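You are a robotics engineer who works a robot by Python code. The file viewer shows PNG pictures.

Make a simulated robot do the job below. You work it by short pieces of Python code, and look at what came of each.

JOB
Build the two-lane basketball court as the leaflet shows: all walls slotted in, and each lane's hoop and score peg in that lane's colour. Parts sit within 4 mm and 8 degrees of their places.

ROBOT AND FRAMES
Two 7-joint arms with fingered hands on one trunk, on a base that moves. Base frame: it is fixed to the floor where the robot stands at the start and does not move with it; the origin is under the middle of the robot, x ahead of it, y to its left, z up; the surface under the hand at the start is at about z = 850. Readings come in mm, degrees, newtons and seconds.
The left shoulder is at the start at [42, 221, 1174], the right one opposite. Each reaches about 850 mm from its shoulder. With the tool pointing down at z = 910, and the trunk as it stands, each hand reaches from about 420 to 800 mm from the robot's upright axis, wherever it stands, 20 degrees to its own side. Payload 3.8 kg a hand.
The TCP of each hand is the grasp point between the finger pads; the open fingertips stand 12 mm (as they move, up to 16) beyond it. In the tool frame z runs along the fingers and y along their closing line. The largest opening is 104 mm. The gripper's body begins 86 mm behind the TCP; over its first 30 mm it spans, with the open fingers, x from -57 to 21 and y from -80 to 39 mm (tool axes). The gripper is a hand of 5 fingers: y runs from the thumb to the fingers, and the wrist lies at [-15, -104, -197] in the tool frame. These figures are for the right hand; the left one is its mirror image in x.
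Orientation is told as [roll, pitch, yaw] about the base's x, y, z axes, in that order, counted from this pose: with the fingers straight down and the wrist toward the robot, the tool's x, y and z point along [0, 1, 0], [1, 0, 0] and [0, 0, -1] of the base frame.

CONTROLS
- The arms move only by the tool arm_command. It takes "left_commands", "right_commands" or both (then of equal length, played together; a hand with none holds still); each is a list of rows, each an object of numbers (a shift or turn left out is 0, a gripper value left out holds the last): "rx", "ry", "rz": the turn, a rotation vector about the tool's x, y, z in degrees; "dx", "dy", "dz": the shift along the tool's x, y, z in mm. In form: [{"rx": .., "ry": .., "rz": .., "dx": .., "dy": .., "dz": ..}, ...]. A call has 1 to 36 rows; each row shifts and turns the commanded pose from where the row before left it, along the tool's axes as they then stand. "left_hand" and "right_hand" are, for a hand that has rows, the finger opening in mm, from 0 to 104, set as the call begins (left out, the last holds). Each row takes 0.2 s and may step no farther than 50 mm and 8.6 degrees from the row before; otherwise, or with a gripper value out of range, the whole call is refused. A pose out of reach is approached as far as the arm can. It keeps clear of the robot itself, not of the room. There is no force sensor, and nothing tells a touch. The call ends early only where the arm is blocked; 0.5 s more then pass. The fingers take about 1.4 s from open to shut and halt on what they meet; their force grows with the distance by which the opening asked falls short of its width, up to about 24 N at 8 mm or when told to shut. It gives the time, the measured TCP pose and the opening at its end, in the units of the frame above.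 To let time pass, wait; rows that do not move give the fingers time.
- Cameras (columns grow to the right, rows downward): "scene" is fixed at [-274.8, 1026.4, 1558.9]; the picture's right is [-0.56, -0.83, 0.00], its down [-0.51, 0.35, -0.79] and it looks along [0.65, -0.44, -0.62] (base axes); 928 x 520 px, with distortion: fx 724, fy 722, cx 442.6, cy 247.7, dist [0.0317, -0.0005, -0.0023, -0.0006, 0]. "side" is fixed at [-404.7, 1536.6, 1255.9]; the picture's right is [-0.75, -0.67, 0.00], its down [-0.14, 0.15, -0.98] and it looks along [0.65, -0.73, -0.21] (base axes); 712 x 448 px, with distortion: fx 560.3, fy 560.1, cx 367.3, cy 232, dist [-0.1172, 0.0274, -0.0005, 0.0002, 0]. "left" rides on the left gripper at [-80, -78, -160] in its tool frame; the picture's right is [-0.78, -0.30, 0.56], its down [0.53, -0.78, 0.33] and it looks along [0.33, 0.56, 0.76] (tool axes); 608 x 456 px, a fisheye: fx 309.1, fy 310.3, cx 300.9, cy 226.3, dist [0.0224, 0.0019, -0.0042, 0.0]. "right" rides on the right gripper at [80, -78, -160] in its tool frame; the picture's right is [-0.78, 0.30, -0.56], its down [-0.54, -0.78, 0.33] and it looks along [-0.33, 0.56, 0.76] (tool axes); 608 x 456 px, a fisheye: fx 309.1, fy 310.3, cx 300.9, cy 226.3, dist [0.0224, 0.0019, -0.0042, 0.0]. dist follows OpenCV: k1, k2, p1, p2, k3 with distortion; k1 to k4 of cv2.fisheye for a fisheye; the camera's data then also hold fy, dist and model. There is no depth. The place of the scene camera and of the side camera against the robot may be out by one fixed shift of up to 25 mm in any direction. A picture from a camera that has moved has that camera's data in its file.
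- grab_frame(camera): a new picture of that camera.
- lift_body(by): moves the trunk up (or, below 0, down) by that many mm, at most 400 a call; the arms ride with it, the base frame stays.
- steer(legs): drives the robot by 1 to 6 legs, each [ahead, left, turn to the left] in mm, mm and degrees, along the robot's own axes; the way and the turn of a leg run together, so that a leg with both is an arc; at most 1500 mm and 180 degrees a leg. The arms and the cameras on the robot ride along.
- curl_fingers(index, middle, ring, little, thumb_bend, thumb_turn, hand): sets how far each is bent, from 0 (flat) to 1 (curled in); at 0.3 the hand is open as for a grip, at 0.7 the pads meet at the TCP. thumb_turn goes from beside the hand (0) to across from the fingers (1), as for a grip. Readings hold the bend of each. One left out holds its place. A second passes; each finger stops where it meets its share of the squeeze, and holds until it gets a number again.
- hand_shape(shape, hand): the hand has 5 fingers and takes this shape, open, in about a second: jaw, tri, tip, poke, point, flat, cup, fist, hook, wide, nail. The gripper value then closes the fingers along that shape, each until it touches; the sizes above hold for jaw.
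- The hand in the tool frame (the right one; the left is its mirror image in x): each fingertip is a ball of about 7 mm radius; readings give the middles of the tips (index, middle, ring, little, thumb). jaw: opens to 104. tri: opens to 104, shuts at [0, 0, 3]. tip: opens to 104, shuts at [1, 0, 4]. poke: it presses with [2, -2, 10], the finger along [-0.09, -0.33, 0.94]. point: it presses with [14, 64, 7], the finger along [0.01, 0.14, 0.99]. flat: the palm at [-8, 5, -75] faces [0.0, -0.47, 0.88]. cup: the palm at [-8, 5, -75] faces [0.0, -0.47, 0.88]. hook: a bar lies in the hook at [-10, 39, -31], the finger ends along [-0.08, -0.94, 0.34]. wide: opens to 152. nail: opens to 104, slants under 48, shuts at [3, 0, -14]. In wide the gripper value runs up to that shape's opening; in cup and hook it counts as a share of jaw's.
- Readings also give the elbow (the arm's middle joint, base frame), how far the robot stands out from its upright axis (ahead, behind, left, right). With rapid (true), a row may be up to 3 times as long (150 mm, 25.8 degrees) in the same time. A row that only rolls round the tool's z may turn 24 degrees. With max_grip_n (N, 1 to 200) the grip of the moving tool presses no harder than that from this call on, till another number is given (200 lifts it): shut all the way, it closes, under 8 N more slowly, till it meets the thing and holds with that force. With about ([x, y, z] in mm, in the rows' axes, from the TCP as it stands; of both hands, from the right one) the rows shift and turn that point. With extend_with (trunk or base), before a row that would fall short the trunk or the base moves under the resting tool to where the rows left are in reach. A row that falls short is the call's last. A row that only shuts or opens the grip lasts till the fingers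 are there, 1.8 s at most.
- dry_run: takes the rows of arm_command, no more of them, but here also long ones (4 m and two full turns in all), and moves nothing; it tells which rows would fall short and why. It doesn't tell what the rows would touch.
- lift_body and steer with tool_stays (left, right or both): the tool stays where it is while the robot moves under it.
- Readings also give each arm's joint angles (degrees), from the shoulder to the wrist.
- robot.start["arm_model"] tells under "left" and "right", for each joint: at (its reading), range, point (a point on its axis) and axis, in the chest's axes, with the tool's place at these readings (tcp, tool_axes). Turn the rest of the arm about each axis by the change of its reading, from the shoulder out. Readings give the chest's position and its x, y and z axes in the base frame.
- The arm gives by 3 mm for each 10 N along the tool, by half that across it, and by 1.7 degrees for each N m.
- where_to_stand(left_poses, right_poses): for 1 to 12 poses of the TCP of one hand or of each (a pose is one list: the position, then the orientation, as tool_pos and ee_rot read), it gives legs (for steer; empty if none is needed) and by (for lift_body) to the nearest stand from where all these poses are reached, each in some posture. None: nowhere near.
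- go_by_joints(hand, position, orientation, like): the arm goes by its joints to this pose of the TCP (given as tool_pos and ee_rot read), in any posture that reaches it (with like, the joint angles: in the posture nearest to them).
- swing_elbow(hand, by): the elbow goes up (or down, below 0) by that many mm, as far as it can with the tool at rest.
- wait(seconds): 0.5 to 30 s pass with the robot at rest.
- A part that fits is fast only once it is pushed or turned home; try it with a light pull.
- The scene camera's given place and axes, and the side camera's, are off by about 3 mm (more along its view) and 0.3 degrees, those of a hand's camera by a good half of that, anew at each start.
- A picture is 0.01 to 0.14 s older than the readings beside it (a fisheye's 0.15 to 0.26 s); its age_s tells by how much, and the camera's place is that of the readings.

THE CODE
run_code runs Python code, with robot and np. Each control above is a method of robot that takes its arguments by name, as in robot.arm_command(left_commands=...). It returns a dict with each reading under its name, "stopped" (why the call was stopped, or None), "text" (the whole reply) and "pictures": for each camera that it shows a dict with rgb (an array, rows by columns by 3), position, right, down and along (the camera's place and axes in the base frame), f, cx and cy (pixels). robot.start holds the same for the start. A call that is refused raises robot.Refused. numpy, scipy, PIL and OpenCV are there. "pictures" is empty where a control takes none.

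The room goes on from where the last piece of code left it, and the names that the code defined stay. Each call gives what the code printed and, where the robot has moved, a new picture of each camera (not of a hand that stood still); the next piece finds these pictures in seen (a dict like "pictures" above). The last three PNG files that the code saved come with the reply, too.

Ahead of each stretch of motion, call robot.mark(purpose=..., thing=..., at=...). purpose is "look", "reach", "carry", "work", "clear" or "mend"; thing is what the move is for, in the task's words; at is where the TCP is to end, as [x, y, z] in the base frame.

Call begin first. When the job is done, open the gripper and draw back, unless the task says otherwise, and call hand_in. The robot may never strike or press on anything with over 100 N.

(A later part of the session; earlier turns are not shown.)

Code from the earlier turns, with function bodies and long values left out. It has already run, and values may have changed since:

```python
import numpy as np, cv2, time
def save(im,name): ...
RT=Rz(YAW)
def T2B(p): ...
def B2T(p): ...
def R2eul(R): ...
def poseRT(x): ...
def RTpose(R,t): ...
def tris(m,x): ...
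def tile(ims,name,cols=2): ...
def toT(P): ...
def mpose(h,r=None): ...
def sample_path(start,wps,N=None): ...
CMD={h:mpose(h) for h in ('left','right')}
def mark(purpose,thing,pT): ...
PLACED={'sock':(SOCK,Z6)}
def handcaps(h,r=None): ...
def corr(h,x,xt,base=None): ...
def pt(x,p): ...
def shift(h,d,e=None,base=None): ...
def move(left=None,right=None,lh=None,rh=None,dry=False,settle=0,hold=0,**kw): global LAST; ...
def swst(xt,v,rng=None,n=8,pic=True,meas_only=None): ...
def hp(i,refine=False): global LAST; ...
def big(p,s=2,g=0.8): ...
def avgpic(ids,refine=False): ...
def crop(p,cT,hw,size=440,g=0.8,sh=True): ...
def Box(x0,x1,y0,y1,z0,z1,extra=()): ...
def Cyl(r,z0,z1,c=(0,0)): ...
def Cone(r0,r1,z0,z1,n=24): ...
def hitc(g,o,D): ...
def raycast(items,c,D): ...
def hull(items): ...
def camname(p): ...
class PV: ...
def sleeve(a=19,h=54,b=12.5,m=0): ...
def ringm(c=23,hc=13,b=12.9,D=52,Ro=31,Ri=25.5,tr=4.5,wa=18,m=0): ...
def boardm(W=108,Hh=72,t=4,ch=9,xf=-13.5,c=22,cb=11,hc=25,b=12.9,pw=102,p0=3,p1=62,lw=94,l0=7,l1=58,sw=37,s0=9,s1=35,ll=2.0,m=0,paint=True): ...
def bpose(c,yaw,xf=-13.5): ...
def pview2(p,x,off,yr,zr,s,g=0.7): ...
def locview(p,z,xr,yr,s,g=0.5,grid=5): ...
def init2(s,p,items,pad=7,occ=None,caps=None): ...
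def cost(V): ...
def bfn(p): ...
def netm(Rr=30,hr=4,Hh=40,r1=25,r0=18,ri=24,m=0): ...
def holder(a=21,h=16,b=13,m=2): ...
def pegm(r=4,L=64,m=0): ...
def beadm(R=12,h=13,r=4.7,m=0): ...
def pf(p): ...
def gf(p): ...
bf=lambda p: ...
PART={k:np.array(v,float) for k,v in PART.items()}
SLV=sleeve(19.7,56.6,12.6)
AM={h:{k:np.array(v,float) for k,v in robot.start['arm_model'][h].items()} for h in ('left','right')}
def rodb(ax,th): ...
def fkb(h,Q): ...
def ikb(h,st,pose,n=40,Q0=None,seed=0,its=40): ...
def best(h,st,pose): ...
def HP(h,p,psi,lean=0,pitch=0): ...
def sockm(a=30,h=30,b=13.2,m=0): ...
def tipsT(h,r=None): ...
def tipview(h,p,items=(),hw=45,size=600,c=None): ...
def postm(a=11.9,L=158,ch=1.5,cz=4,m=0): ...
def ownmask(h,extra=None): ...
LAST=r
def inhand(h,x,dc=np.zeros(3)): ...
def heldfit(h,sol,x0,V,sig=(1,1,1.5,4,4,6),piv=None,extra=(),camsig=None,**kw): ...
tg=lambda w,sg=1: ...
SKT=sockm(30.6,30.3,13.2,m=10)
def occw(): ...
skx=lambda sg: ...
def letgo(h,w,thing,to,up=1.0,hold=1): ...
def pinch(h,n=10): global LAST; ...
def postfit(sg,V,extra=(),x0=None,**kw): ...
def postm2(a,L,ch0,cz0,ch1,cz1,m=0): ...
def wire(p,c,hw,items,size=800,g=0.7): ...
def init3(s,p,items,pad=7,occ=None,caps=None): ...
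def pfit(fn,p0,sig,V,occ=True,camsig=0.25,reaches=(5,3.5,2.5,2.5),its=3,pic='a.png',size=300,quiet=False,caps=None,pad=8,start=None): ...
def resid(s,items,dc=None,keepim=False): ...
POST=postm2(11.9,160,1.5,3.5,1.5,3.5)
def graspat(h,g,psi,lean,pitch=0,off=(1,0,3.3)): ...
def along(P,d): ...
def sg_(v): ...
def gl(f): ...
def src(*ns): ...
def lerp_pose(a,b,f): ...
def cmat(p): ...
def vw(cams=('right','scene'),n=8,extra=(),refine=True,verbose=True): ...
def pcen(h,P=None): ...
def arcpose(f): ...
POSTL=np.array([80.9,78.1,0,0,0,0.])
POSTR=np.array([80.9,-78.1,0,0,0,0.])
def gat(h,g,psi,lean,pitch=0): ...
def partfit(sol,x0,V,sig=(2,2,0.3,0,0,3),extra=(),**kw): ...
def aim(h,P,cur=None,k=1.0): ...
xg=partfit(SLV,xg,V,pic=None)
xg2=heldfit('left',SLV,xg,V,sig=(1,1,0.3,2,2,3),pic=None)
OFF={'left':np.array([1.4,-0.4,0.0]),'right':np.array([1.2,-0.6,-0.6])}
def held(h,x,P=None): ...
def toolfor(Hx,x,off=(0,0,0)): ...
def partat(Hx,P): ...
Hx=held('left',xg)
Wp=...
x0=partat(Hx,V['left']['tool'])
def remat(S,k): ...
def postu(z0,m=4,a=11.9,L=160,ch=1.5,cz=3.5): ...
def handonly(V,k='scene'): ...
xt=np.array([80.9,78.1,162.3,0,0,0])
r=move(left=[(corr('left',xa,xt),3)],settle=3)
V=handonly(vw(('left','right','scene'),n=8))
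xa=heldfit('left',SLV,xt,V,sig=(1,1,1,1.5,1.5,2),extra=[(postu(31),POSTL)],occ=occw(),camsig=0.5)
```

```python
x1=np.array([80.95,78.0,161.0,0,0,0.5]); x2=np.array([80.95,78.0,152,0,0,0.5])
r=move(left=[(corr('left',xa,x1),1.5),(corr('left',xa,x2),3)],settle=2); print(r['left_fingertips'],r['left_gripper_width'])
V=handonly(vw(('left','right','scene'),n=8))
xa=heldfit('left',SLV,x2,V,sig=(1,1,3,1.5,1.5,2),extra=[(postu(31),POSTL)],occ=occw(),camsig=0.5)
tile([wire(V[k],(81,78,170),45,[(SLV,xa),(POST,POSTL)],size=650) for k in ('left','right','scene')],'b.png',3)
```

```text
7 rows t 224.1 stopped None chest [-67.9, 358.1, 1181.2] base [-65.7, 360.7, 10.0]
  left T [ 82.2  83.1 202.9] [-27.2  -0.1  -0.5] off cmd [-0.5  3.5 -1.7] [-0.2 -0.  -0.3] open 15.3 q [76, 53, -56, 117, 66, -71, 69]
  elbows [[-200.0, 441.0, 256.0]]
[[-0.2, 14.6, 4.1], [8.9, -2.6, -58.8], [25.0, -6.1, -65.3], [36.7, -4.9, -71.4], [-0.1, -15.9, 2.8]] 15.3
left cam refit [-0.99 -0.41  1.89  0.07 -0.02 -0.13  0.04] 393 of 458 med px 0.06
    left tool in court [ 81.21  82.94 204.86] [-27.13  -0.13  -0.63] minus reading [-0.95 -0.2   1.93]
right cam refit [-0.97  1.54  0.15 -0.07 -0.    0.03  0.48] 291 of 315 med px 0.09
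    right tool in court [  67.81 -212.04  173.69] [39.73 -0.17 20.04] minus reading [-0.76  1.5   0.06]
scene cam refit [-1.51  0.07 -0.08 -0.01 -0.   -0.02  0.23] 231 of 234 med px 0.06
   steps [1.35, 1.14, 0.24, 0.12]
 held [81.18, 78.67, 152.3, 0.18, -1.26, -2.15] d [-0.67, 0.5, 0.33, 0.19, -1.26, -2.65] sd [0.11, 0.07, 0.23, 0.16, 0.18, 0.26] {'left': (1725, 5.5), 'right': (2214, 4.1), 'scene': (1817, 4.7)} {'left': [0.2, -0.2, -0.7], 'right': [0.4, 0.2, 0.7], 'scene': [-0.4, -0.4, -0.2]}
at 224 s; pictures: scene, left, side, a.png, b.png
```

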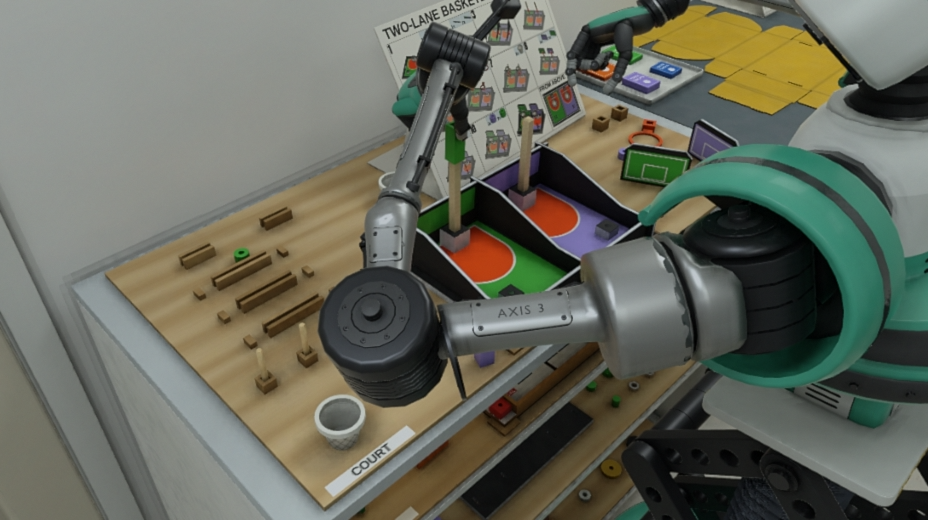

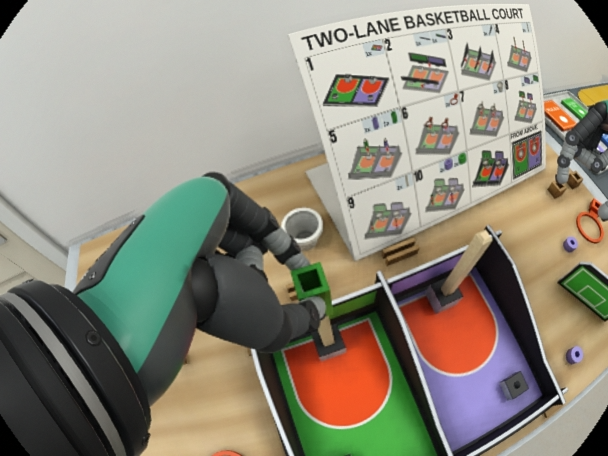

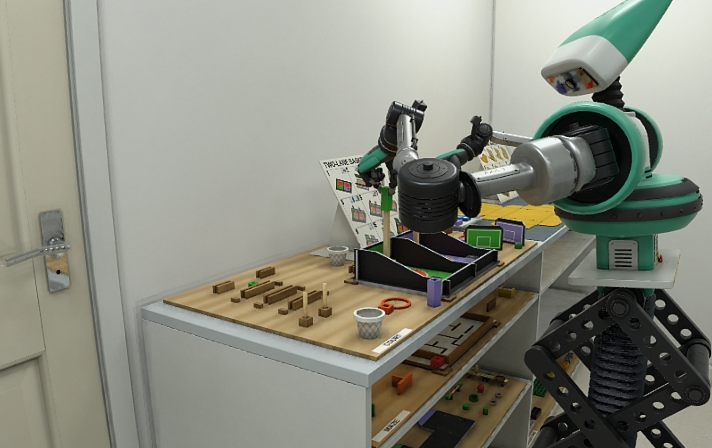

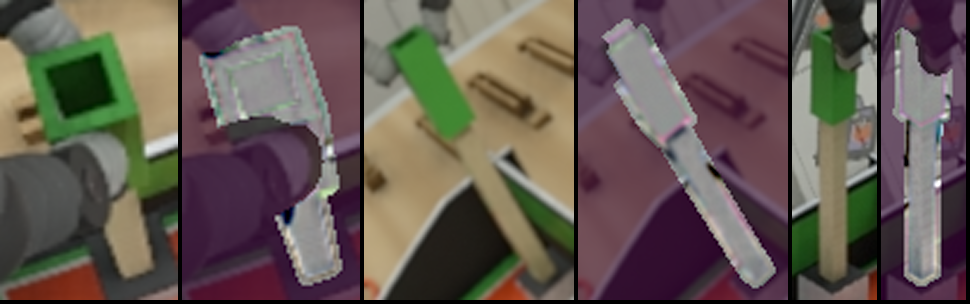

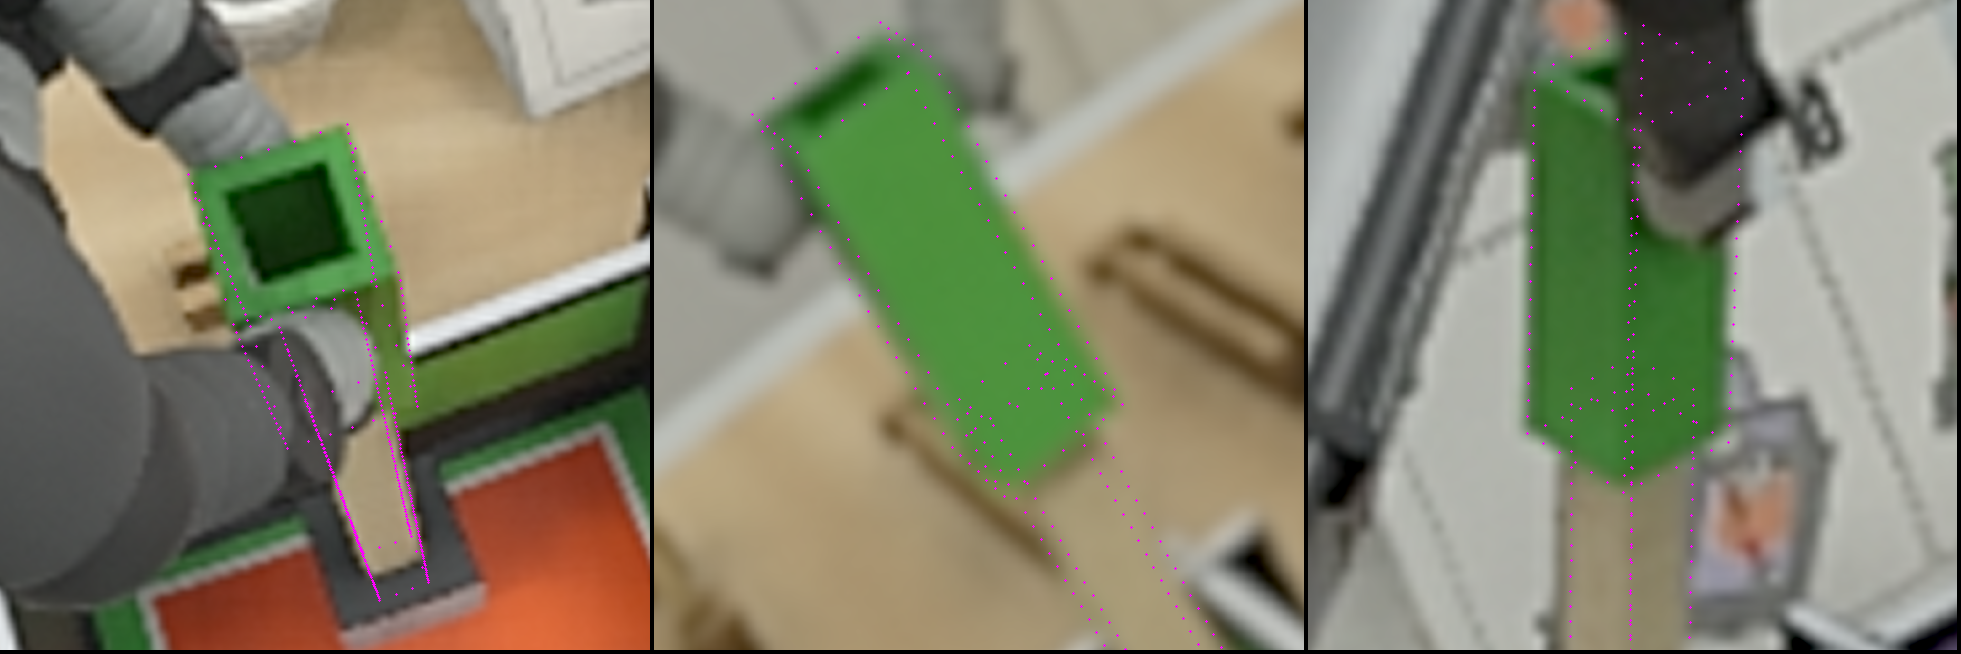

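```python
def hcaps(h,P,tips=None,op=None):
    F=np.array(LAST[h+'_fingertips'] if tips is None else tips,float).copy()
    if op is not None: F[0]=[0,op/2+7.5,3.8]; F[4]=[0,-op/2-7.5,3]
    r_={h+'_tool_pos':P[0],h+'_ee_rot':R2eul(P[1]),h+'_fingertips':F}; L=handcaps(h,r_)
    c=B2T(P[0]+P[1]@np.array([80 if h=='right' else -80,-78,-160.])); return L+[(c,c+.01,25)]
def surf(T,st=4):
    out=[]
    for a,b,c in T:
        n=int(max(np.linalg.norm(b-a),np.linalg.norm(c-a),np.linalg.norm(c-b))/st)+1; i,j=np.mgrid[0:n+1,0:n+1]; k=i+j<=n
        out.append(a+np.outer(i[k]/n,b-a)+np.outer(j[k]/n,c-a))
    P=np.concatenate(out); return P[np.unique(np.round(P/1.5).astype(int),axis=0,return_index=True)[1]]
def boxpts(x,lo,hi,st=3):
    g=[np.linspace(l,h_,max(2,int((h_-l)/st)+1)) for l,h_ in zip(lo,hi)]; P=np.stack(np.meshgrid(*g),-1).reshape(-1,3)
    k=(np.isclose(P,lo)|np.isclose(P,hi)).any(1); return pt(x,P[k])
OBS={k:surf(tris(m,x)) for k,(m,x) in PLACED.items()}
OBS['postL']=boxpts(POSTL,(-6,-6,30),(6,6,160)); OBS['postR']=boxpts(POSTR,(-6,-6,30),(6,6,160))
CN=['idx1','idx2','mid1','mid2','mid3','ring1','ring2','ring3','lit1','lit2','lit3','th1','th2','palm1','palm2','wrist','cam']
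def clear(h,P,op=None,tips=None,skip=(),top=4,obs=None):
    L=hcaps(h,P,tips,op); out=[]
    for k,Q in (obs or OBS).items():
        if k in skip: continue
        b=(1e9,0)
        for i,(a,c,r_) in enumerate(L):
            d=c-a; t=np.clip((Q-a)@d/(d@d),0,1); m=np.linalg.norm(Q-a-t[:,None]*d,axis=1).min()-r_
            if m<b[0]: b=(m,i)
        out.append((round(float(b[0]),1),k,CN[b[1]] if len(L)==17 else b[1]))
    return sorted(out)[:top]
x3=np.array([80.95,78.1,31,0,0,0]); P3=corr('left',xa,x3,V['left']['tool'])
print(toT(P3),clear('left',P3),clear('left',P3,op=32))
```

```text
(array([81.98, 82.54, 83.53]), array([-27.28,   1.13,   1.52])) [(-1.2, 'postL', 'th2'), (4.5, 'bw', 'idx2'), (20.5, 'sw1', 'lit1'), (39.8, 'sock', 'idx2')] [(0.3, 'bw', 'idx2'), (6.4, 'postL', 'th2'), (20.5, 'sw1', 'lit1'), (40.4, 'sock', 'idx2')]
at 224 s; pictures: none, as the robot has not moved
```

```python
mark('work','green sleeve',toT(P3)[0])
xa_=xa.copy(); xa_[3:]*=0.5
r=move(left=[(corr('left',xa_,[80.95,78.1,135,0,0,0]),7,5),(corr('left',xa_,[80.95,78.1,45,0,0,0]),14,5),(corr('left',xa_,x3),6)],settle=2); print(r['left_fingertips'],r['left_gripper_width'])
V=handonly(vw(('left','right','scene'),n=8))
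xa=heldfit('left',SLV,x3,V,sig=(1,1,3,1.5,1.5,2),extra=[(postu(86),POSTL)],occ=occw(),camsig=0.5)
tile([wire(V[k],(81,78,90),90,[(SLV,xa),(POST,POSTL)],size=650) for k in ('left','right','scene')],'b.png',3)
```

```text
15 rows t 227.2 stopped None chest [-66.4, 357.8, 1180.2] base [-65.7, 360.7, 10.0]
  left T [82.1 81.6 81.5] [-27.2   0.5   0.7] off cmd [-0.9  2.4 -1.8] [-0.1 -0.  -0.2] open 14.1 q [64, 55, -64, 118, 52, -58, 73]
  elbows [[-221.0, 443.0, 217.0]]
[[-0.9, 15.3, 3.4], [8.9, -2.6, -58.8], [25.0, -6.1, -65.3], [36.7, -4.9, -71.4], [-0.8, -15.8, 2.6]] 14.1
left cam refit [-1.02 -2.02  0.9   0.06  0.09  0.1   0.01] 320 of 403 med px 0.1
    left tool in court [80.51 80.17 82.33] [-27.13   0.57   0.81] minus reading [-1.59 -1.46  0.8 ]
right cam refit [-1.03  1.53  0.13 -0.08 -0.03  0.02  0.47] 283 of 315 med px 0.09
    right tool in court [  67.73 -212.07  173.67] [39.71 -0.18 20.03] minus reading [-0.74  1.45  0.05]
scene cam refit [-1.36 -0.1  -0.17 -0.   -0.   -0.02  0.22] 223 of 234 med px 0.06
   steps [3.87, 3.37, 2.02, 1.22, 0.81, 0.32, 0.38]
 held [74.5, 74.02, 27.84, -3.73, 6.84, 1.57] d [-1.02, -0.84, -3.84, -3.73, 6.84, 1.57] sd [0.19, 0.07, 0.27, 0.16, 0.24, 0.43] {'left': (3644, 5.1), 'right': (1576, 5.0), 'scene': (685, 12.2)} {'left': [-0.6, 0.5, -1.3], 'right': [-1.9, 0.5, 0.3], 'scene': [-1.0, -1.1, 0.1]}
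at 227 s; pictures: scene, left, side, a.png, b.png
```

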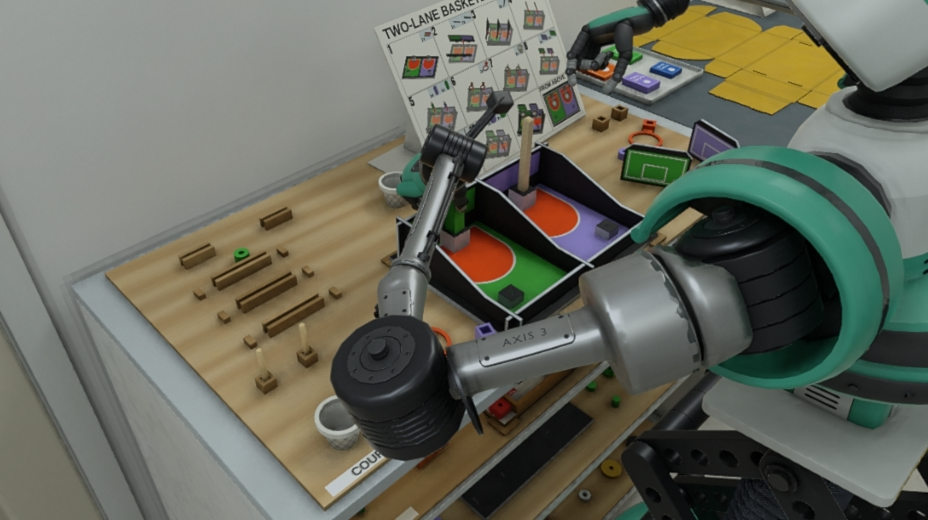

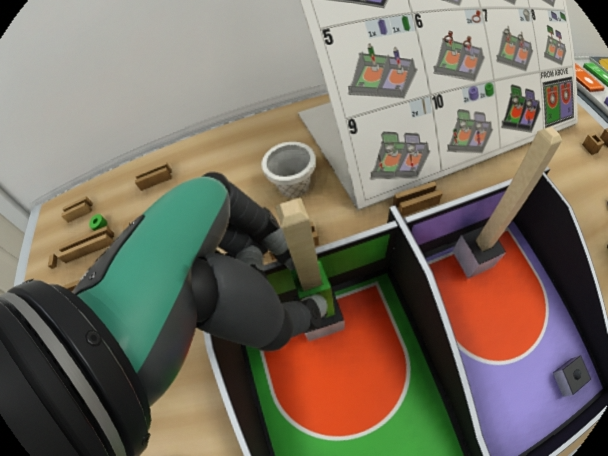

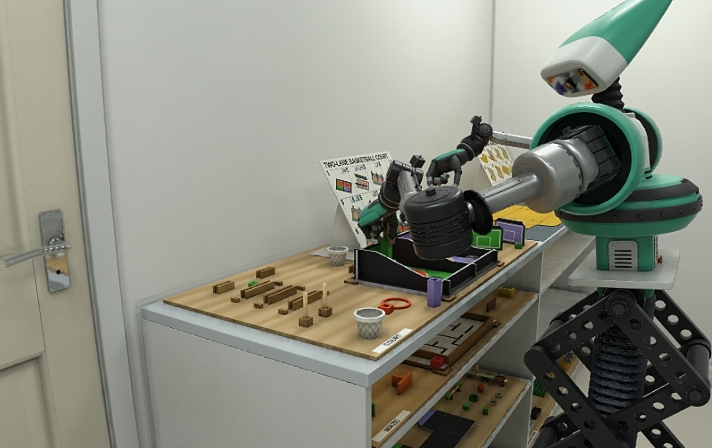

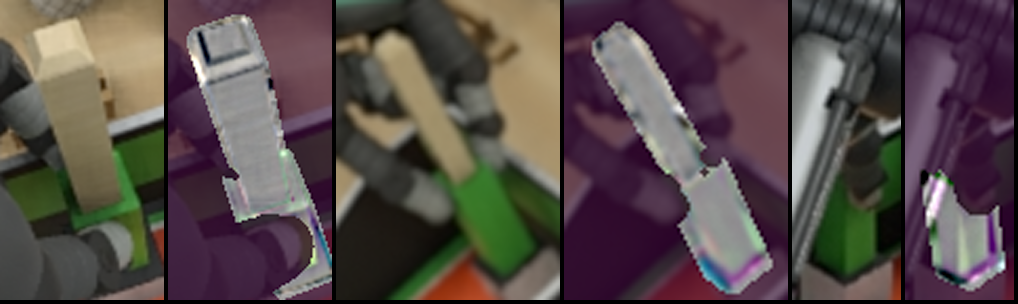

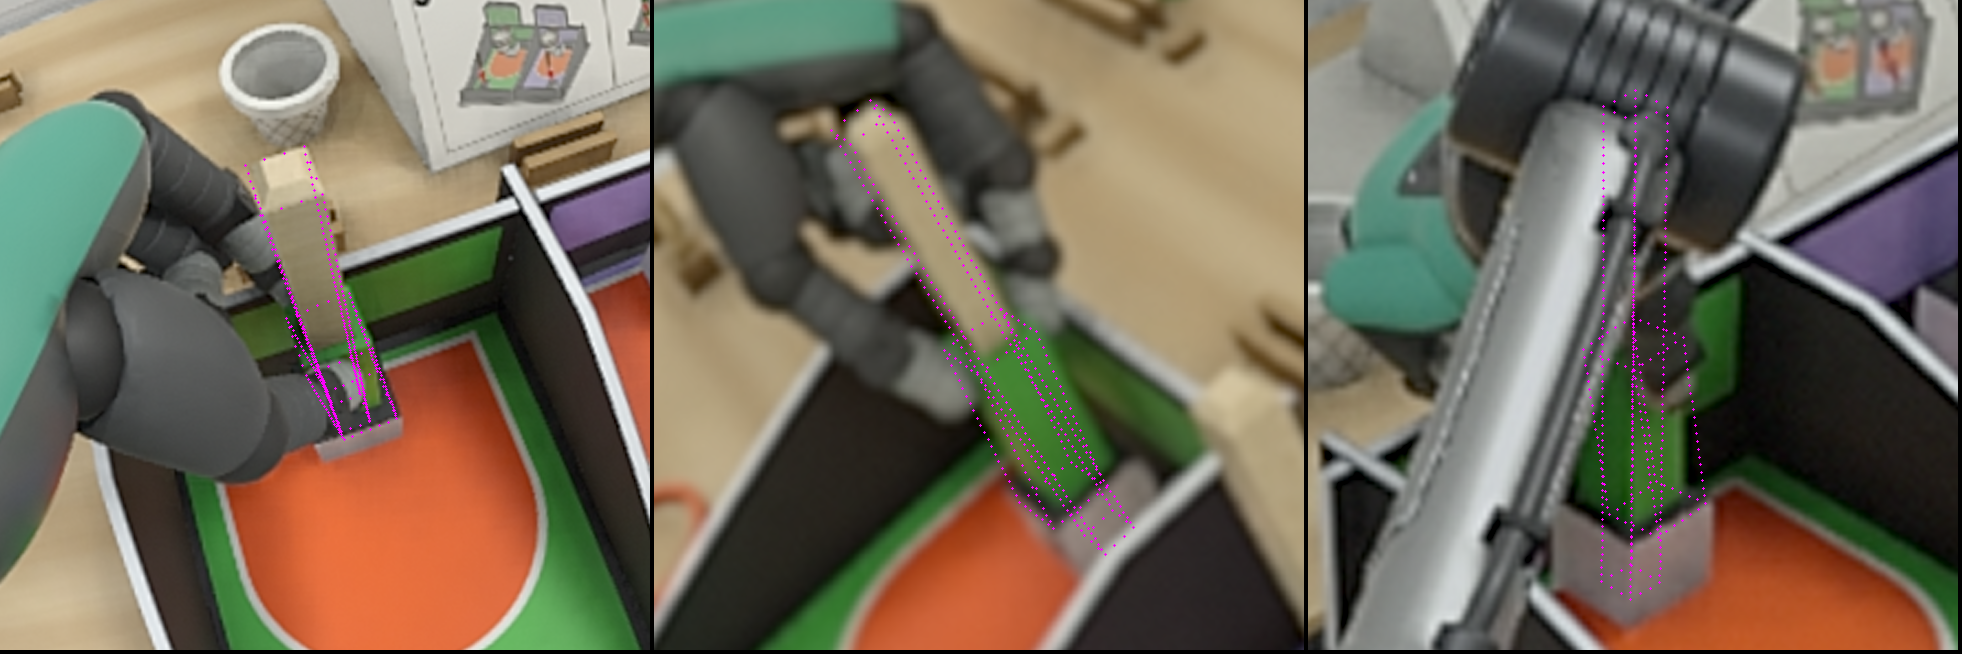

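```python
OBS['slvL']=boxpts([80.9,78.1,30,0,0,0],(-10,-10,0),(10,10,56.6))
xp=np.array(PART['PS'],float)
for psi in (-111.5,-21.5):
    G=gat('left',pt(xp,[0,0,48.6]),psi,27); b_=best('left',(-427,1),G); print(psi,None if b_ is None else (round(b_[0]),np.round(b_[1]),np.round(b_[2][[3,5]])),clear('left',G,op=40))
for psi in (-90,0):
  for w_ in (167,30):
    P_=gat('left',[80.9,-78.1,w_+48.6],psi,27); b_=best('left',(-427,1),P_); print(psi,w_,None if b_ is None else (round(b_[0]),np.round(b_[1]),np.round(b_[2][[3,5]])),clear('left',P_,op=32))
print(AM['left']['range'].T)
G=gat('left',pt(xp,[0,0,48.6]),-111.5,27)
Wp=[(along(CMD['left'],[0,0,-80]),25,25),(HP('left',(20,190,165),-45,27),40,40),(along(G,[0,0,-40]),30)]
for P_ in sample_path(CMD['left'],Wp): print(np.round(toT(P_)[0]),np.round(toT(P_)[1]),clear('left',P_,op=36,top=2))
r=move(left=Wp+[(G,20)],dry=True)
```

```text
-111.5 (28, array([  94.,   63., -102.,  105.,  129.,  -87.,  -66.]), array([[-227.,  469.,  291.],
       [  25.,  273.,  211.]])) [(14.3, 'fw', 'idx2'), (19.8, 'sw1', 'lit1'), (50.4, 'sock', 'lit1'), (126.0, 'bw', 'wrist')]
-21.5 (4, array([ 46., 107., -66., 140., 106., -22.,   5.]), array([[-415.,  510.,  360.],
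       [-169.,  350.,  210.]])) [(32.2, 'fw', 'idx2'), (37.5, 'sw1', 'idx2'), (72.6, 'sock', 'idx2'), (172.9, 'bw', 'idx1')]
-90 167 (22, array([105.,  -1., -91.,  34., 141., -92., -42.]), array([[-98., 190., 348.],
       [185.,  26., 387.]])) [(47.8, 'postR', 'idx2'), (128.5, 'postL', 'th2'), (137.9, 'bw', 'idx2'), (144.6, 'sw3', 'idx2')]
-90 30 (24, array([ 91.,   1., -91.,  37., 132., -83., -49.]), array([[-95., 196., 278.],
       [185.,  26., 250.]])) [(7.5, 'postR', 'idx2'), (16.4, 'bw', 'th2'), (38.8, 'sock', 'idx2'), (42.2, 'sw3', 'idx2')]
0 167 (38, array([107.,  29., -88., 106.,  67., -65.,  93.]), array([[-122.,  339.,  356.],
       [ -24.,   27.,  387.]])) [(47.8, 'postR', 'idx2'), (106.3, 'postL', 'lit1'), (135.6, 'bw', 'idx2'), (154.0, 'sw2', 'idx2')]
0 30 (37, array([ 106.,   27., -109.,  107.,   51.,  -49.,  110.]), array([[-115.,  330.,  341.],
       [ -24.,   27.,  250.]])) [(-1.0, 'bw', 'idx2'), (7.5, 'postR', 'idx2'), (20.6, 'sw2', 'lit1'), (38.7, 'sock', 'idx2')]
[[ -66.  -23. -147.    2. -164. -115. -172.]
 [ 170.  147.  147.  144.  164.  115.  172.]]
[83. 85. 96.] [-27.   1.   1.] [(4.9, 'slvL', 'th2'), (7.4, 'postL', 'th2')]
[ 83.  97. 118.] [-27.   1.   1.] [(10.5, 'postL', 'th2'), (22.3, 'slvL', 'th2')]
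[ 83. 108. 139.] [-27.   1.   1.] [(18.8, 'postL', 'th2'), (45.2, 'slvL', 'idx2')]
[ 76. 122. 153.] [-27.   0.  -4.] [(27.5, 'postL', 'idx2'), (60.4, 'slvL', 'idx2')]
[ 67. 135. 157.] [-27.   0. -11.] [(34.3, 'postL', 'idx2'), (68.0, 'slvL', 'idx2')]
[ 57. 146. 159.] [-27.   0. -18.] [(42.3, 'postL', 'idx2'), (74.0, 'slvL', 'idx2')]
[ 48. 157. 160.] [-27.   0. -25.] [(51.0, 'postL', 'idx2'), (77.7, 'sw1', 'idx2')]
[ 38. 168. 161.] [-27.   0. -32.] [(60.8, 'postL', 'idx2'), (78.4, 'sw1', 'idx2')]
[ 28. 177. 160.] [-27.   0. -39.] [(70.6, 'postL', 'idx2'), (78.9, 'sw1', 'idx2')]
[ 18. 184. 157.] [-27.   0. -46.] [(79.6, 'sw1', 'idx2'), (79.7, 'postL', 'idx2')]
[  7. 190. 152.] [-27.   0. -53.] [(79.5, 'sw1', 'idx2'), (86.3, 'postL', 'idx1')]
[ -5. 193. 145.] [-27.   0. -60.] [(77.6, 'sw1', 'idx2'), (91.0, 'postL', 'idx1')]
[-16. 196. 137.] [-27.   0. -67.] [(73.9, 'sw1', 'idx2'), (94.4, 'bw', 'lit1')]
[-28. 197. 127.] [-27.   0. -74.] [(70.1, 'sw1', 'idx2'), (93.2, 'bw', 'lit1')]
[-40. 199. 118.] [-27.   0. -80.] [(66.4, 'sw1', 'idx2'), (95.2, 'bw', 'lit1')]
[-51. 201. 109.] [-27.   0. -87.] [(62.3, 'sw1', 'lit1'), (82.9, 'fw', 'idx2')]
[-63. 203. 100.] [-27.   0. -94.] [(57.0, 'sw1', 'lit1'), (67.4, 'fw', 'idx2')]
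[-75. 204.  90.] [ -27.    0. -101.] [(51.6, 'sw1', 'idx2'), (53.2, 'fw', 'idx2')]
[-86. 206.  81.] [ -27.    0. -108.] [(41.1, 'fw', 'idx2'), (44.4, 'sw1', 'idx2')]
[-92. 207.  77.] [ -27.    0. -111.] [(36.9, 'fw', 'idx2'), (41.4, 'sw1', 'idx2')]
22 rows; every row is in reach
left fingertips at the last pose, as now bent (base frame): [[206.0, 613.0, 905.0], [245.0, 622.0, 957.0], [262.0, 621.0, 955.0], [276.0, 619.0, 955.0], [212.0, 643.0, 906.0]]
at 227 s; pictures: scene, side
```

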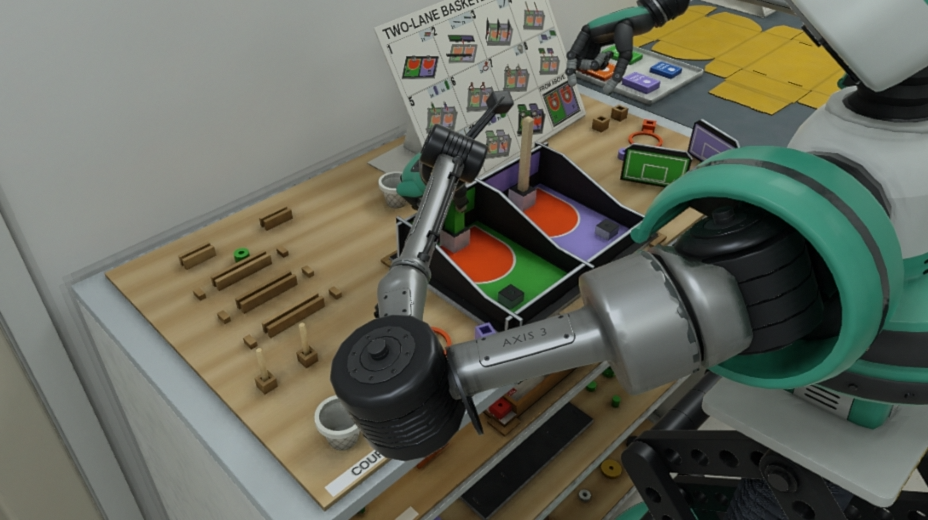

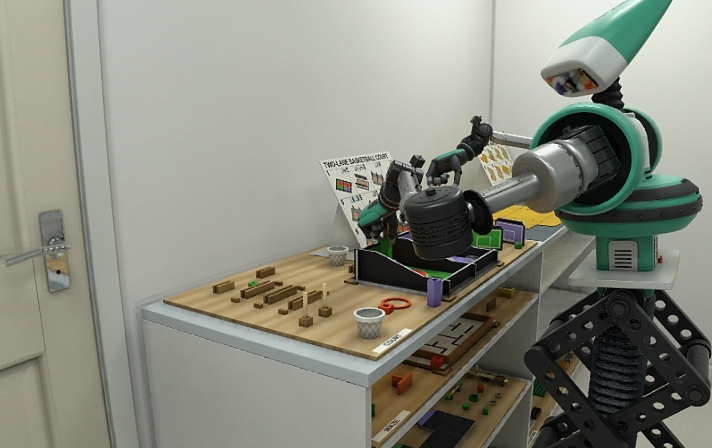

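```python
letgo('left',34,'green sleeve',toT(along(CMD['left'],[0,0,-80]))[0],up=2.0,hold=1)
mark('reach','purple sleeve',toT(G)[0])
Wp=[(along(CMD['left'],[0,0,-80]),25,25),(HP('left',(20,190,165),-45,27),40,40),(along(G,[0,0,-40]),30)]
r=move(left=Wp,settle=2,lh=40); print(r['left_fingertips'])
V=vw(('left','right','scene'),n=8)
xp=partfit(SLV,PART['PS'],{'left':V['left']}); print('in tool',held('left',xp,V['left']['tool'])[1])
xs_=partfit(SLV,[80.9,78.1,29.9,0,0,0],{k:V[k] for k in('right','scene')},sig=(.5,.5,2,.5,.5,2),extra=[(postu(86),POSTL),(remat(SKT,5),skx(1))],occ=occw(),pic='b.png')
```

```text
2 rows t 229.3 stopped None chest [-66.2, 357.9, 1180.2] base [-65.7, 360.7, 10.0]
  left T [83.3 80.4 83. ] [-27.2   0.5   0.7] off cmd [ 0.3  1.2 -2.3] [-0.1 -0.  -0.2] open 34.6 q [65, 55, -64, 118, 52, -58, 72]
  elbows [[-221.0, 443.0, 217.0]]
  tips [[-0.7, 24.6, 3.7], [8.6, -3.8, -46.9], [24.8, -7.5, -54.6], [36.1, -7.7, -61.9], [-0.5, -25.1, 3.0]]
22 rows t 233.9 stopped None chest [-66.3, 359.5, 1179.1] base [-65.7, 360.7, 10.0]
  left T [-91.7 208.5  74.7] [ -27.1    0.2 -111.7] off cmd [ 0.   1.4 -2.4] [-0.1  0.2 -0.2] open 37.0 q [62, 57, -57, 102, 117, -105, -55]
  elbows [[-228.0, 451.0, 216.0]]
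[[0.7, 27.7, 4.5], [8.6, -3.8, -46.9], [24.8, -7.5, -54.6], [36.1, -7.7, -61.9], [0.7, -28.4, 3.0]]
left cam refit [-3.42  1.96  1.42  0.1  -0.15  0.02  0.24] 120 of 121 med px 0.07
    left tool in court [-94.16 211.2   75.98] [ -26.97    0.32 -111.67] minus reading [-2.48  2.72  1.25]
right cam refit [-1.34  1.65  0.39 -0.1  -0.04  0.04  0.47] 287 of 315 med px 0.09
    right tool in court [  67.67 -211.89  173.82] [39.69 -0.19 20.04] minus reading [-1.01  1.57  0.29]
scene cam refit [-1.37  0.1  -0.02 -0.01  0.   -0.02  0.23] 181 of 185 med px 0.06
   steps [0.98, 0.08, 0.15, 0.02]
 part [-110.99, 213.85, -9.82, 0.0, 0.0, -21.14] sd [0.07, 0.09, 0.25, 0.0, 0.0, 0.31] {'left': (1534, 6.0)} {}
in tool [24.09  4.24 83.98]
   steps [1.56, 0.88, 0.27, 0.36, 0.06]
 part [80.83, 77.95, 29.9, 0.22, -0.13, 0.87] sd [0.27, 0.36, 0.35, 0.38, 0.33, 1.01] {'right': (1973, 5.0), 'scene': (840, 4.2)} {'scene': [-0.4, -0.3, -0.1]}
at 234 s; pictures: scene, left, side, a.png, b.png
```

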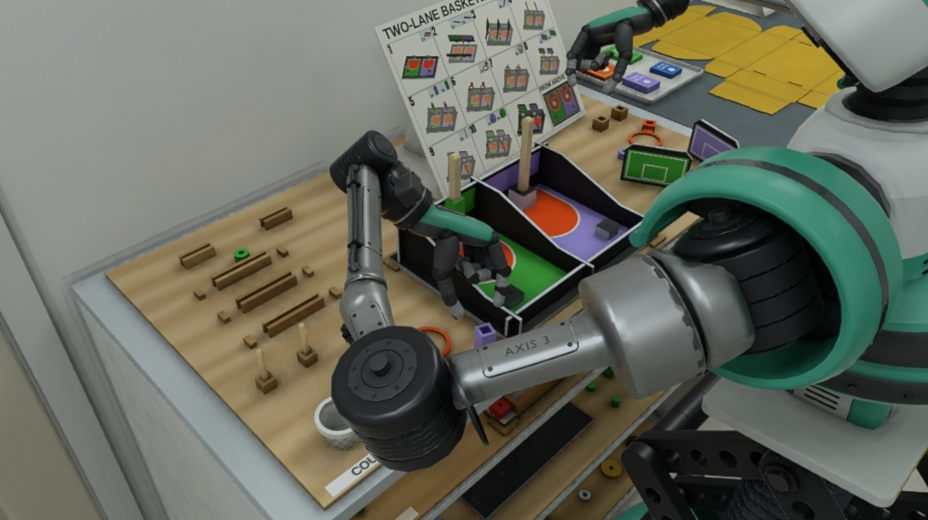

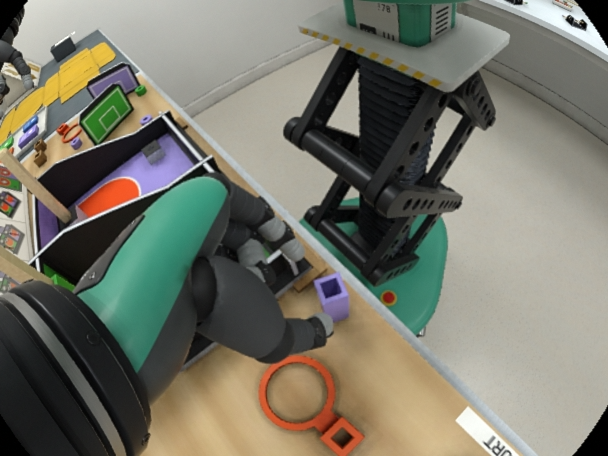

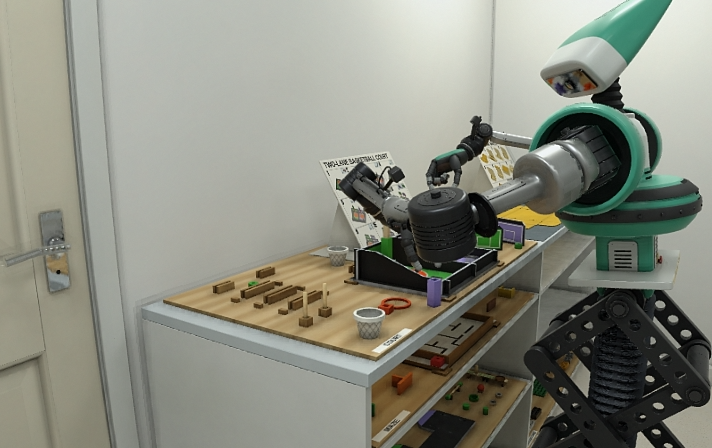

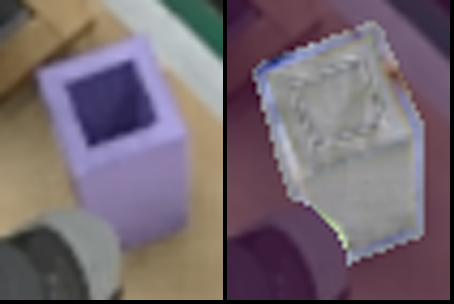

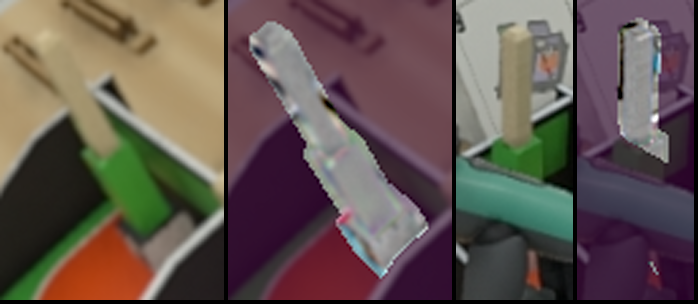

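```python
G=along(gat('left',pt(xp,[0,0,48.6]),xp[5]-90,27),[-0.8,0,0])
r=move(left=[(aim('left',G,V['left']['tool']),16)],settle=2)
V=vw(('left',),n=6)
xp=partfit(SLV,xp,V,pic=None,sig=(2,2,0.8,0,0,3)); print('pinch centre',pcen('left',V['left']['tool']),'sleeve',pt(xp,[0,0,48.6]))
print('sleeve centre in tool',(RT.T@V['left']['tool'][1]).T@(pt(xp,[0,0,48.6])-B2T(V['left']['tool'][0])))
save(tipview('left',V['left'],[(SLV,xp)],hw=50),'a.png')
```

```text
6 rows t 235.2 stopped None chest [-66.4, 359.6, 1179.1] base [-65.7, 360.7, 10.0]
  left T [-107.5  211.7   41.2] [ -26.8   -0.5 -111.2] off cmd [ 0.1  2.4 -2. ] [ 0.2 -0.2 -0.2] open 37.0 q [57, 59, -58, 104, 115, -100, -58]
  elbows [[-245.0, 460.0, 211.0]]
left cam refit [-1.83  2.73  1.03  0.04  0.03 -0.14  0.29] 112 of 113 med px 0.07
    left tool in court [-109.03  214.95   42.21] [ -26.83   -0.47 -111.33] minus reading [-1.56  3.21  0.98]
   steps [1.46, 0.35, 0.54, 0.3, 0.13]
 part [-110.53, 214.87, -9.06, 0.0, 0.0, -21.7] sd [0.06, 0.14, 0.32, 0.0, 0.0, 0.27] {'left': (1818, 5.6)} {}
pinch centre [-109.9   215.64   38.55] sleeve [-110.53  214.87   39.54]
sleeve centre in tool [-0.02  0.6   3.01]
at 235 s; pictures: scene, left, side, a.png
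```

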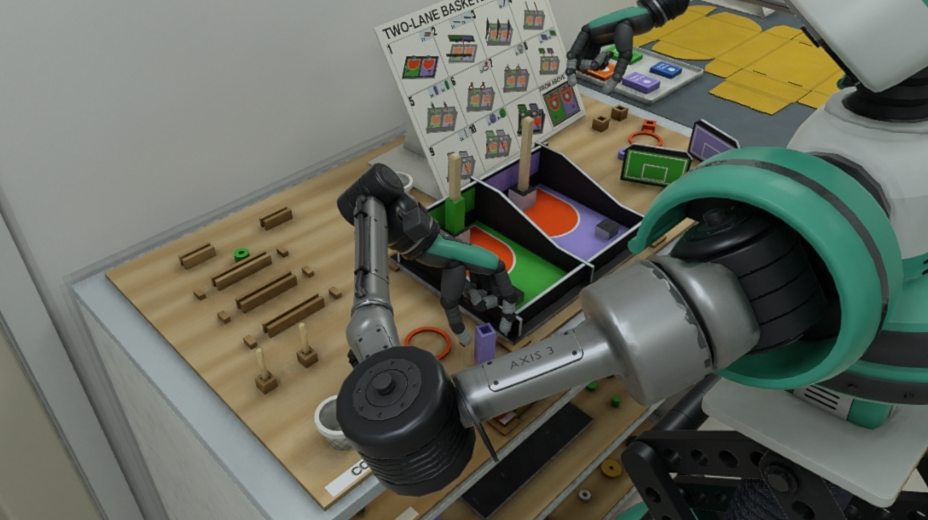

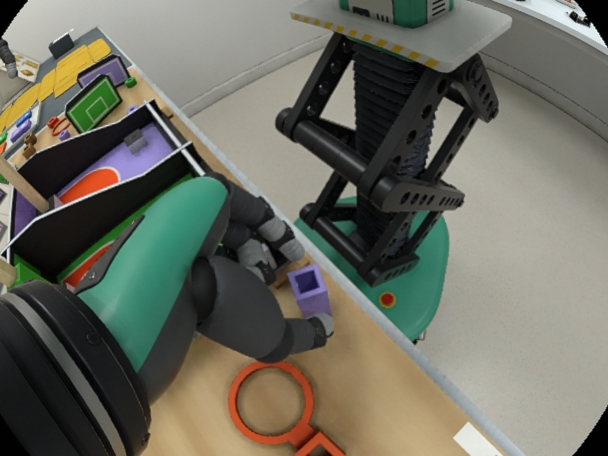

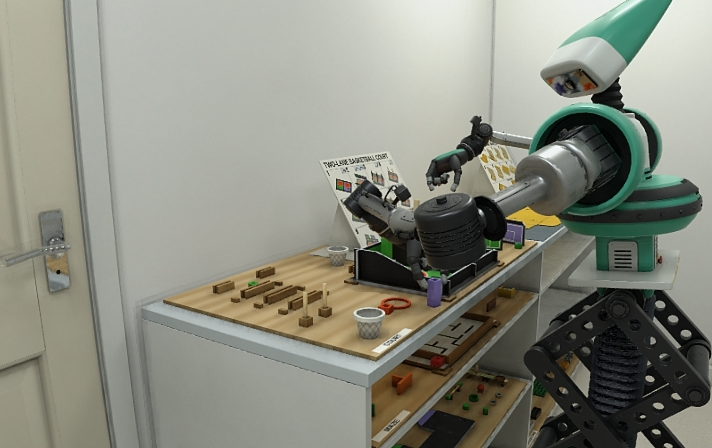

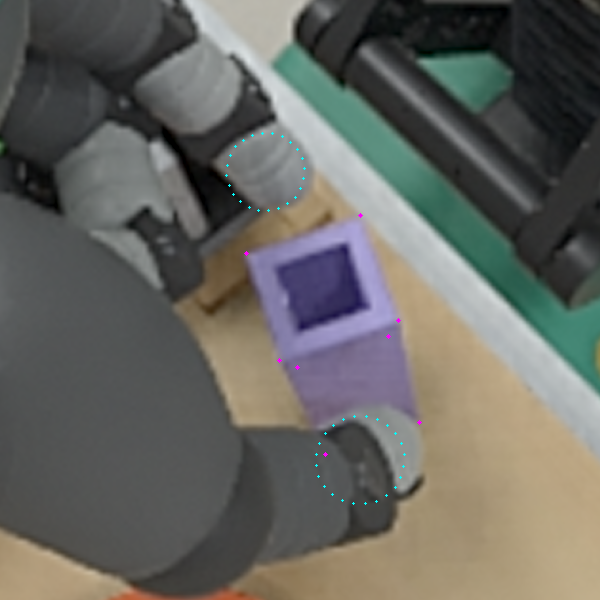

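```python
Hx=held('left',xp,V['left']['tool'])
xt=[80.9,-78.1,166,0,0,0]
Wp=[(shift('left',[0,0,25]),12,15),(toolfor(Hx,[-60,160,120,0,0,-14]),35,60),(toolfor(Hx,[55,-45,180,0,0,0]),35,25),(toolfor(Hx,xt,OFF['left']),12)]
for P_ in sample_path(CMD['left'],Wp): print(np.round(partat(Hx,P_)),clear('left',P_,op=16,top=2))
r=move(left=Wp,dry=True)
```

```text
[-109.  209.   -2.    0.    0.  -21.] [(22.1, 'fw', 'idx2'), (25.8, 'sw1', 'lit1')]
[-108.  209.   13.    0.    0.  -21.] [(30.8, 'fw', 'idx2'), (38.2, 'sw1', 'idx2')]
[-99. 199.  38.   0.   0. -20.] [(48.9, 'fw', 'idx2'), (52.8, 'sw1', 'idx2')]
[-86. 186.  66.   0.   0. -18.] [(75.5, 'sw1', 'idx2'), (75.6, 'fw', 'idx2')]
[-72. 171.  92.   0.   0. -16.] [(86.0, 'postL', 'lit1'), (100.8, 'sw1', 'idx2')]
[-57. 150. 114.   0.   0. -14.] [(73.1, 'postL', 'lit1'), (111.9, 'slvL', 'lit1')]
[-41. 125. 129.   0.   0. -12.] [(59.7, 'postL', 'lit1'), (113.0, 'slvL', 'lit1')]
[-25.  97. 139.   0.   0. -10.] [(52.7, 'postL', 'lit1'), (115.2, 'slvL', 'lit1')]
[ -9.  68. 147.   0.  -0.  -8.] [(58.4, 'postL', 'lit2'), (114.2, 'postR', 'lit1')]
[  7.  40. 155.  -0.   0.  -6.] [(70.2, 'postL', 'lit2'), (93.8, 'postR', 'lit1')]
[ 23.  11. 163.  -0.   0.  -4.] [(75.1, 'postL', 'th2'), (80.3, 'postR', 'lit1')]
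[ 39. -17. 172.  -0.   0.  -2.] [(70.8, 'postR', 'idx2'), (90.9, 'postL', 'th2')]
[ 54. -42. 177.  -0.   0.  -0.] [(59.7, 'postR', 'idx2'), (109.2, 'postL', 'th2')]
[ 65. -57. 175.  -0.   0.  -0.] [(53.4, 'postR', 'idx2'), (119.7, 'postL', 'th2')]
[ 72. -66. 171.   0.   0.   0.] [(49.2, 'postR', 'idx2'), (126.0, 'postL', 'th2')]
[ 79. -75. 168.   0.   0.   0.] [(45.9, 'postR', 'idx2'), (132.2, 'postL', 'th2')]
[ 82. -79. 166.   0.   0.   0.] [(44.8, 'postR', 'idx2'), (135.1, 'postL', 'th2')]
17 rows; every row is in reach
left fingertips at the last pose, as now bent (base frame): [[452.0, 345.0, 1082.0], [476.0, 382.0, 1123.0], [494.0, 388.0, 1123.0], [507.0, 391.0, 1124.0], [443.0, 400.0, 1082.0]]
at 235 s; pictures: scene, side
```

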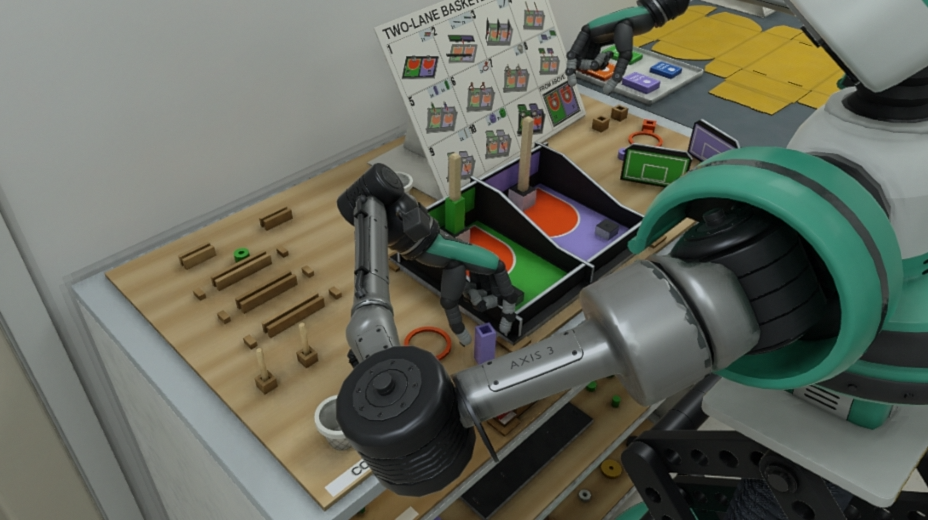

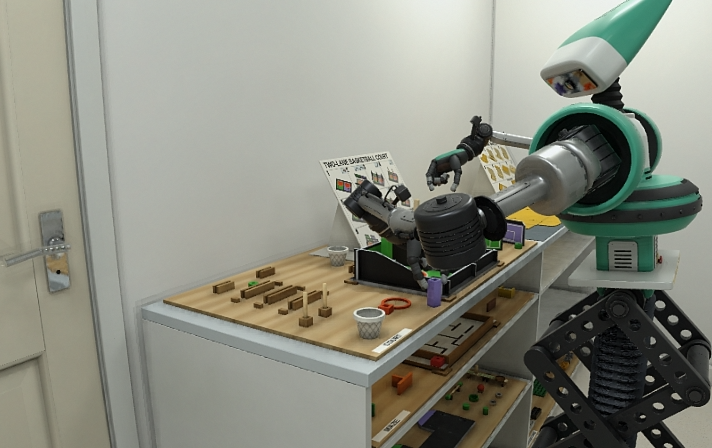

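```python
r=pinch('left',6)
assert 13<r['left_gripper_width']<20
mark('carry','purple sleeve',toT(toolfor(Hx,[80.9,-78.1,30,0,0,0]))[0])
Wp[-1]=(toolfor(Hx,[80.9,-78.1,167,0,0,0],[1.4,-1.5,0]),12)
r=move(left=Wp,settle=3); print(r['left_fingertips'],r['left_gripper_width'])
V=handonly(vw(('left','right','scene'),n=8))
x0=partat(Hx,V['left']['tool']); print(x0)
xa=heldfit('left',SLV,x0,V,sig=(1.5,1.5,1.5,2,2,3),extra=[(postu(31),POSTR)],occ=occw(),camsig=0.5)
tile([wire(V[k],(81,-78,175),60,[(SLV,xa),(POST,POSTR)],size=650) for k in ('left','right','scene')],'b.png',3)
```

```text
pinch t 236.5 open 13.5 [[-0.9, 13.7, 3.8], [8.1, -3.7, -50.1], [24.5, -6.9, -57.7], [36.4, -8.8, -64.3], [0.0, -16.6, 3.1]] None
20 rows t 240.7 stopped None chest [-66.7, 357.8, 1179.4] base [-65.7, 360.7, 10.0]
  left T [ 82.4 -77.8 216.5] [-26.8  -0.5 -89.9] off cmd [-1.3  1.2 -1.7] [ 0.  -0.  -0.3] open 13.1 q [95, -2, -60, 35, 110, -99, -38]
  elbows [[-98.0, 185.0, 312.0]]
[[-0.3, 13.9, 4.2], [8.1, -3.2, -58.1], [25.5, -4.7, -64.4], [37.2, -5.4, -70.6], [-0.9, -16.6, 2.3]] 13.1
left cam refit [-1.36  3.7   0.52  0.11  0.1  -0.01  0.03] 384 of 491 med px 0.09
    left tool in court [ 81.46 -73.52 216.87] [-26.87  -0.37 -89.9 ] minus reading [-0.95  4.27  0.34]
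right cam refit [-1.08  1.66 -0.03 -0.07 -0.01  0.02  0.48] 286 of 315 med px 0.1
    right tool in court [  67.84 -212.02  173.42] [39.94 -0.17 20.02] minus reading [-0.81  1.64 -0.1 ]
scene cam refit [-1.42  0.05 -0.13 -0.01  0.   -0.02  0.22] 189 of 234 med px 0.06
[ 80.05 -74.06 165.6    0.09   0.04  -0.27]
   steps [1.91, 0.73, 0.19, 0.09]
 held [78.52, -75.3, 165.45, 0.32, 0.09, 1.61] d [-1.36, -1.4, -0.17, 0.22, 0.05, 1.88] sd [0.07, 0.16, 0.23, 0.15, 0.09, 0.24] {'left': (1692, 7.9), 'right': (3364, 5.7), 'scene': (1972, 6.5)} {'left': [-0.0, -0.2, -0.4], 'right': [0.5, 0.1, 0.2]}
at 241 s; pictures: scene, left, side, a.png, b.png
```

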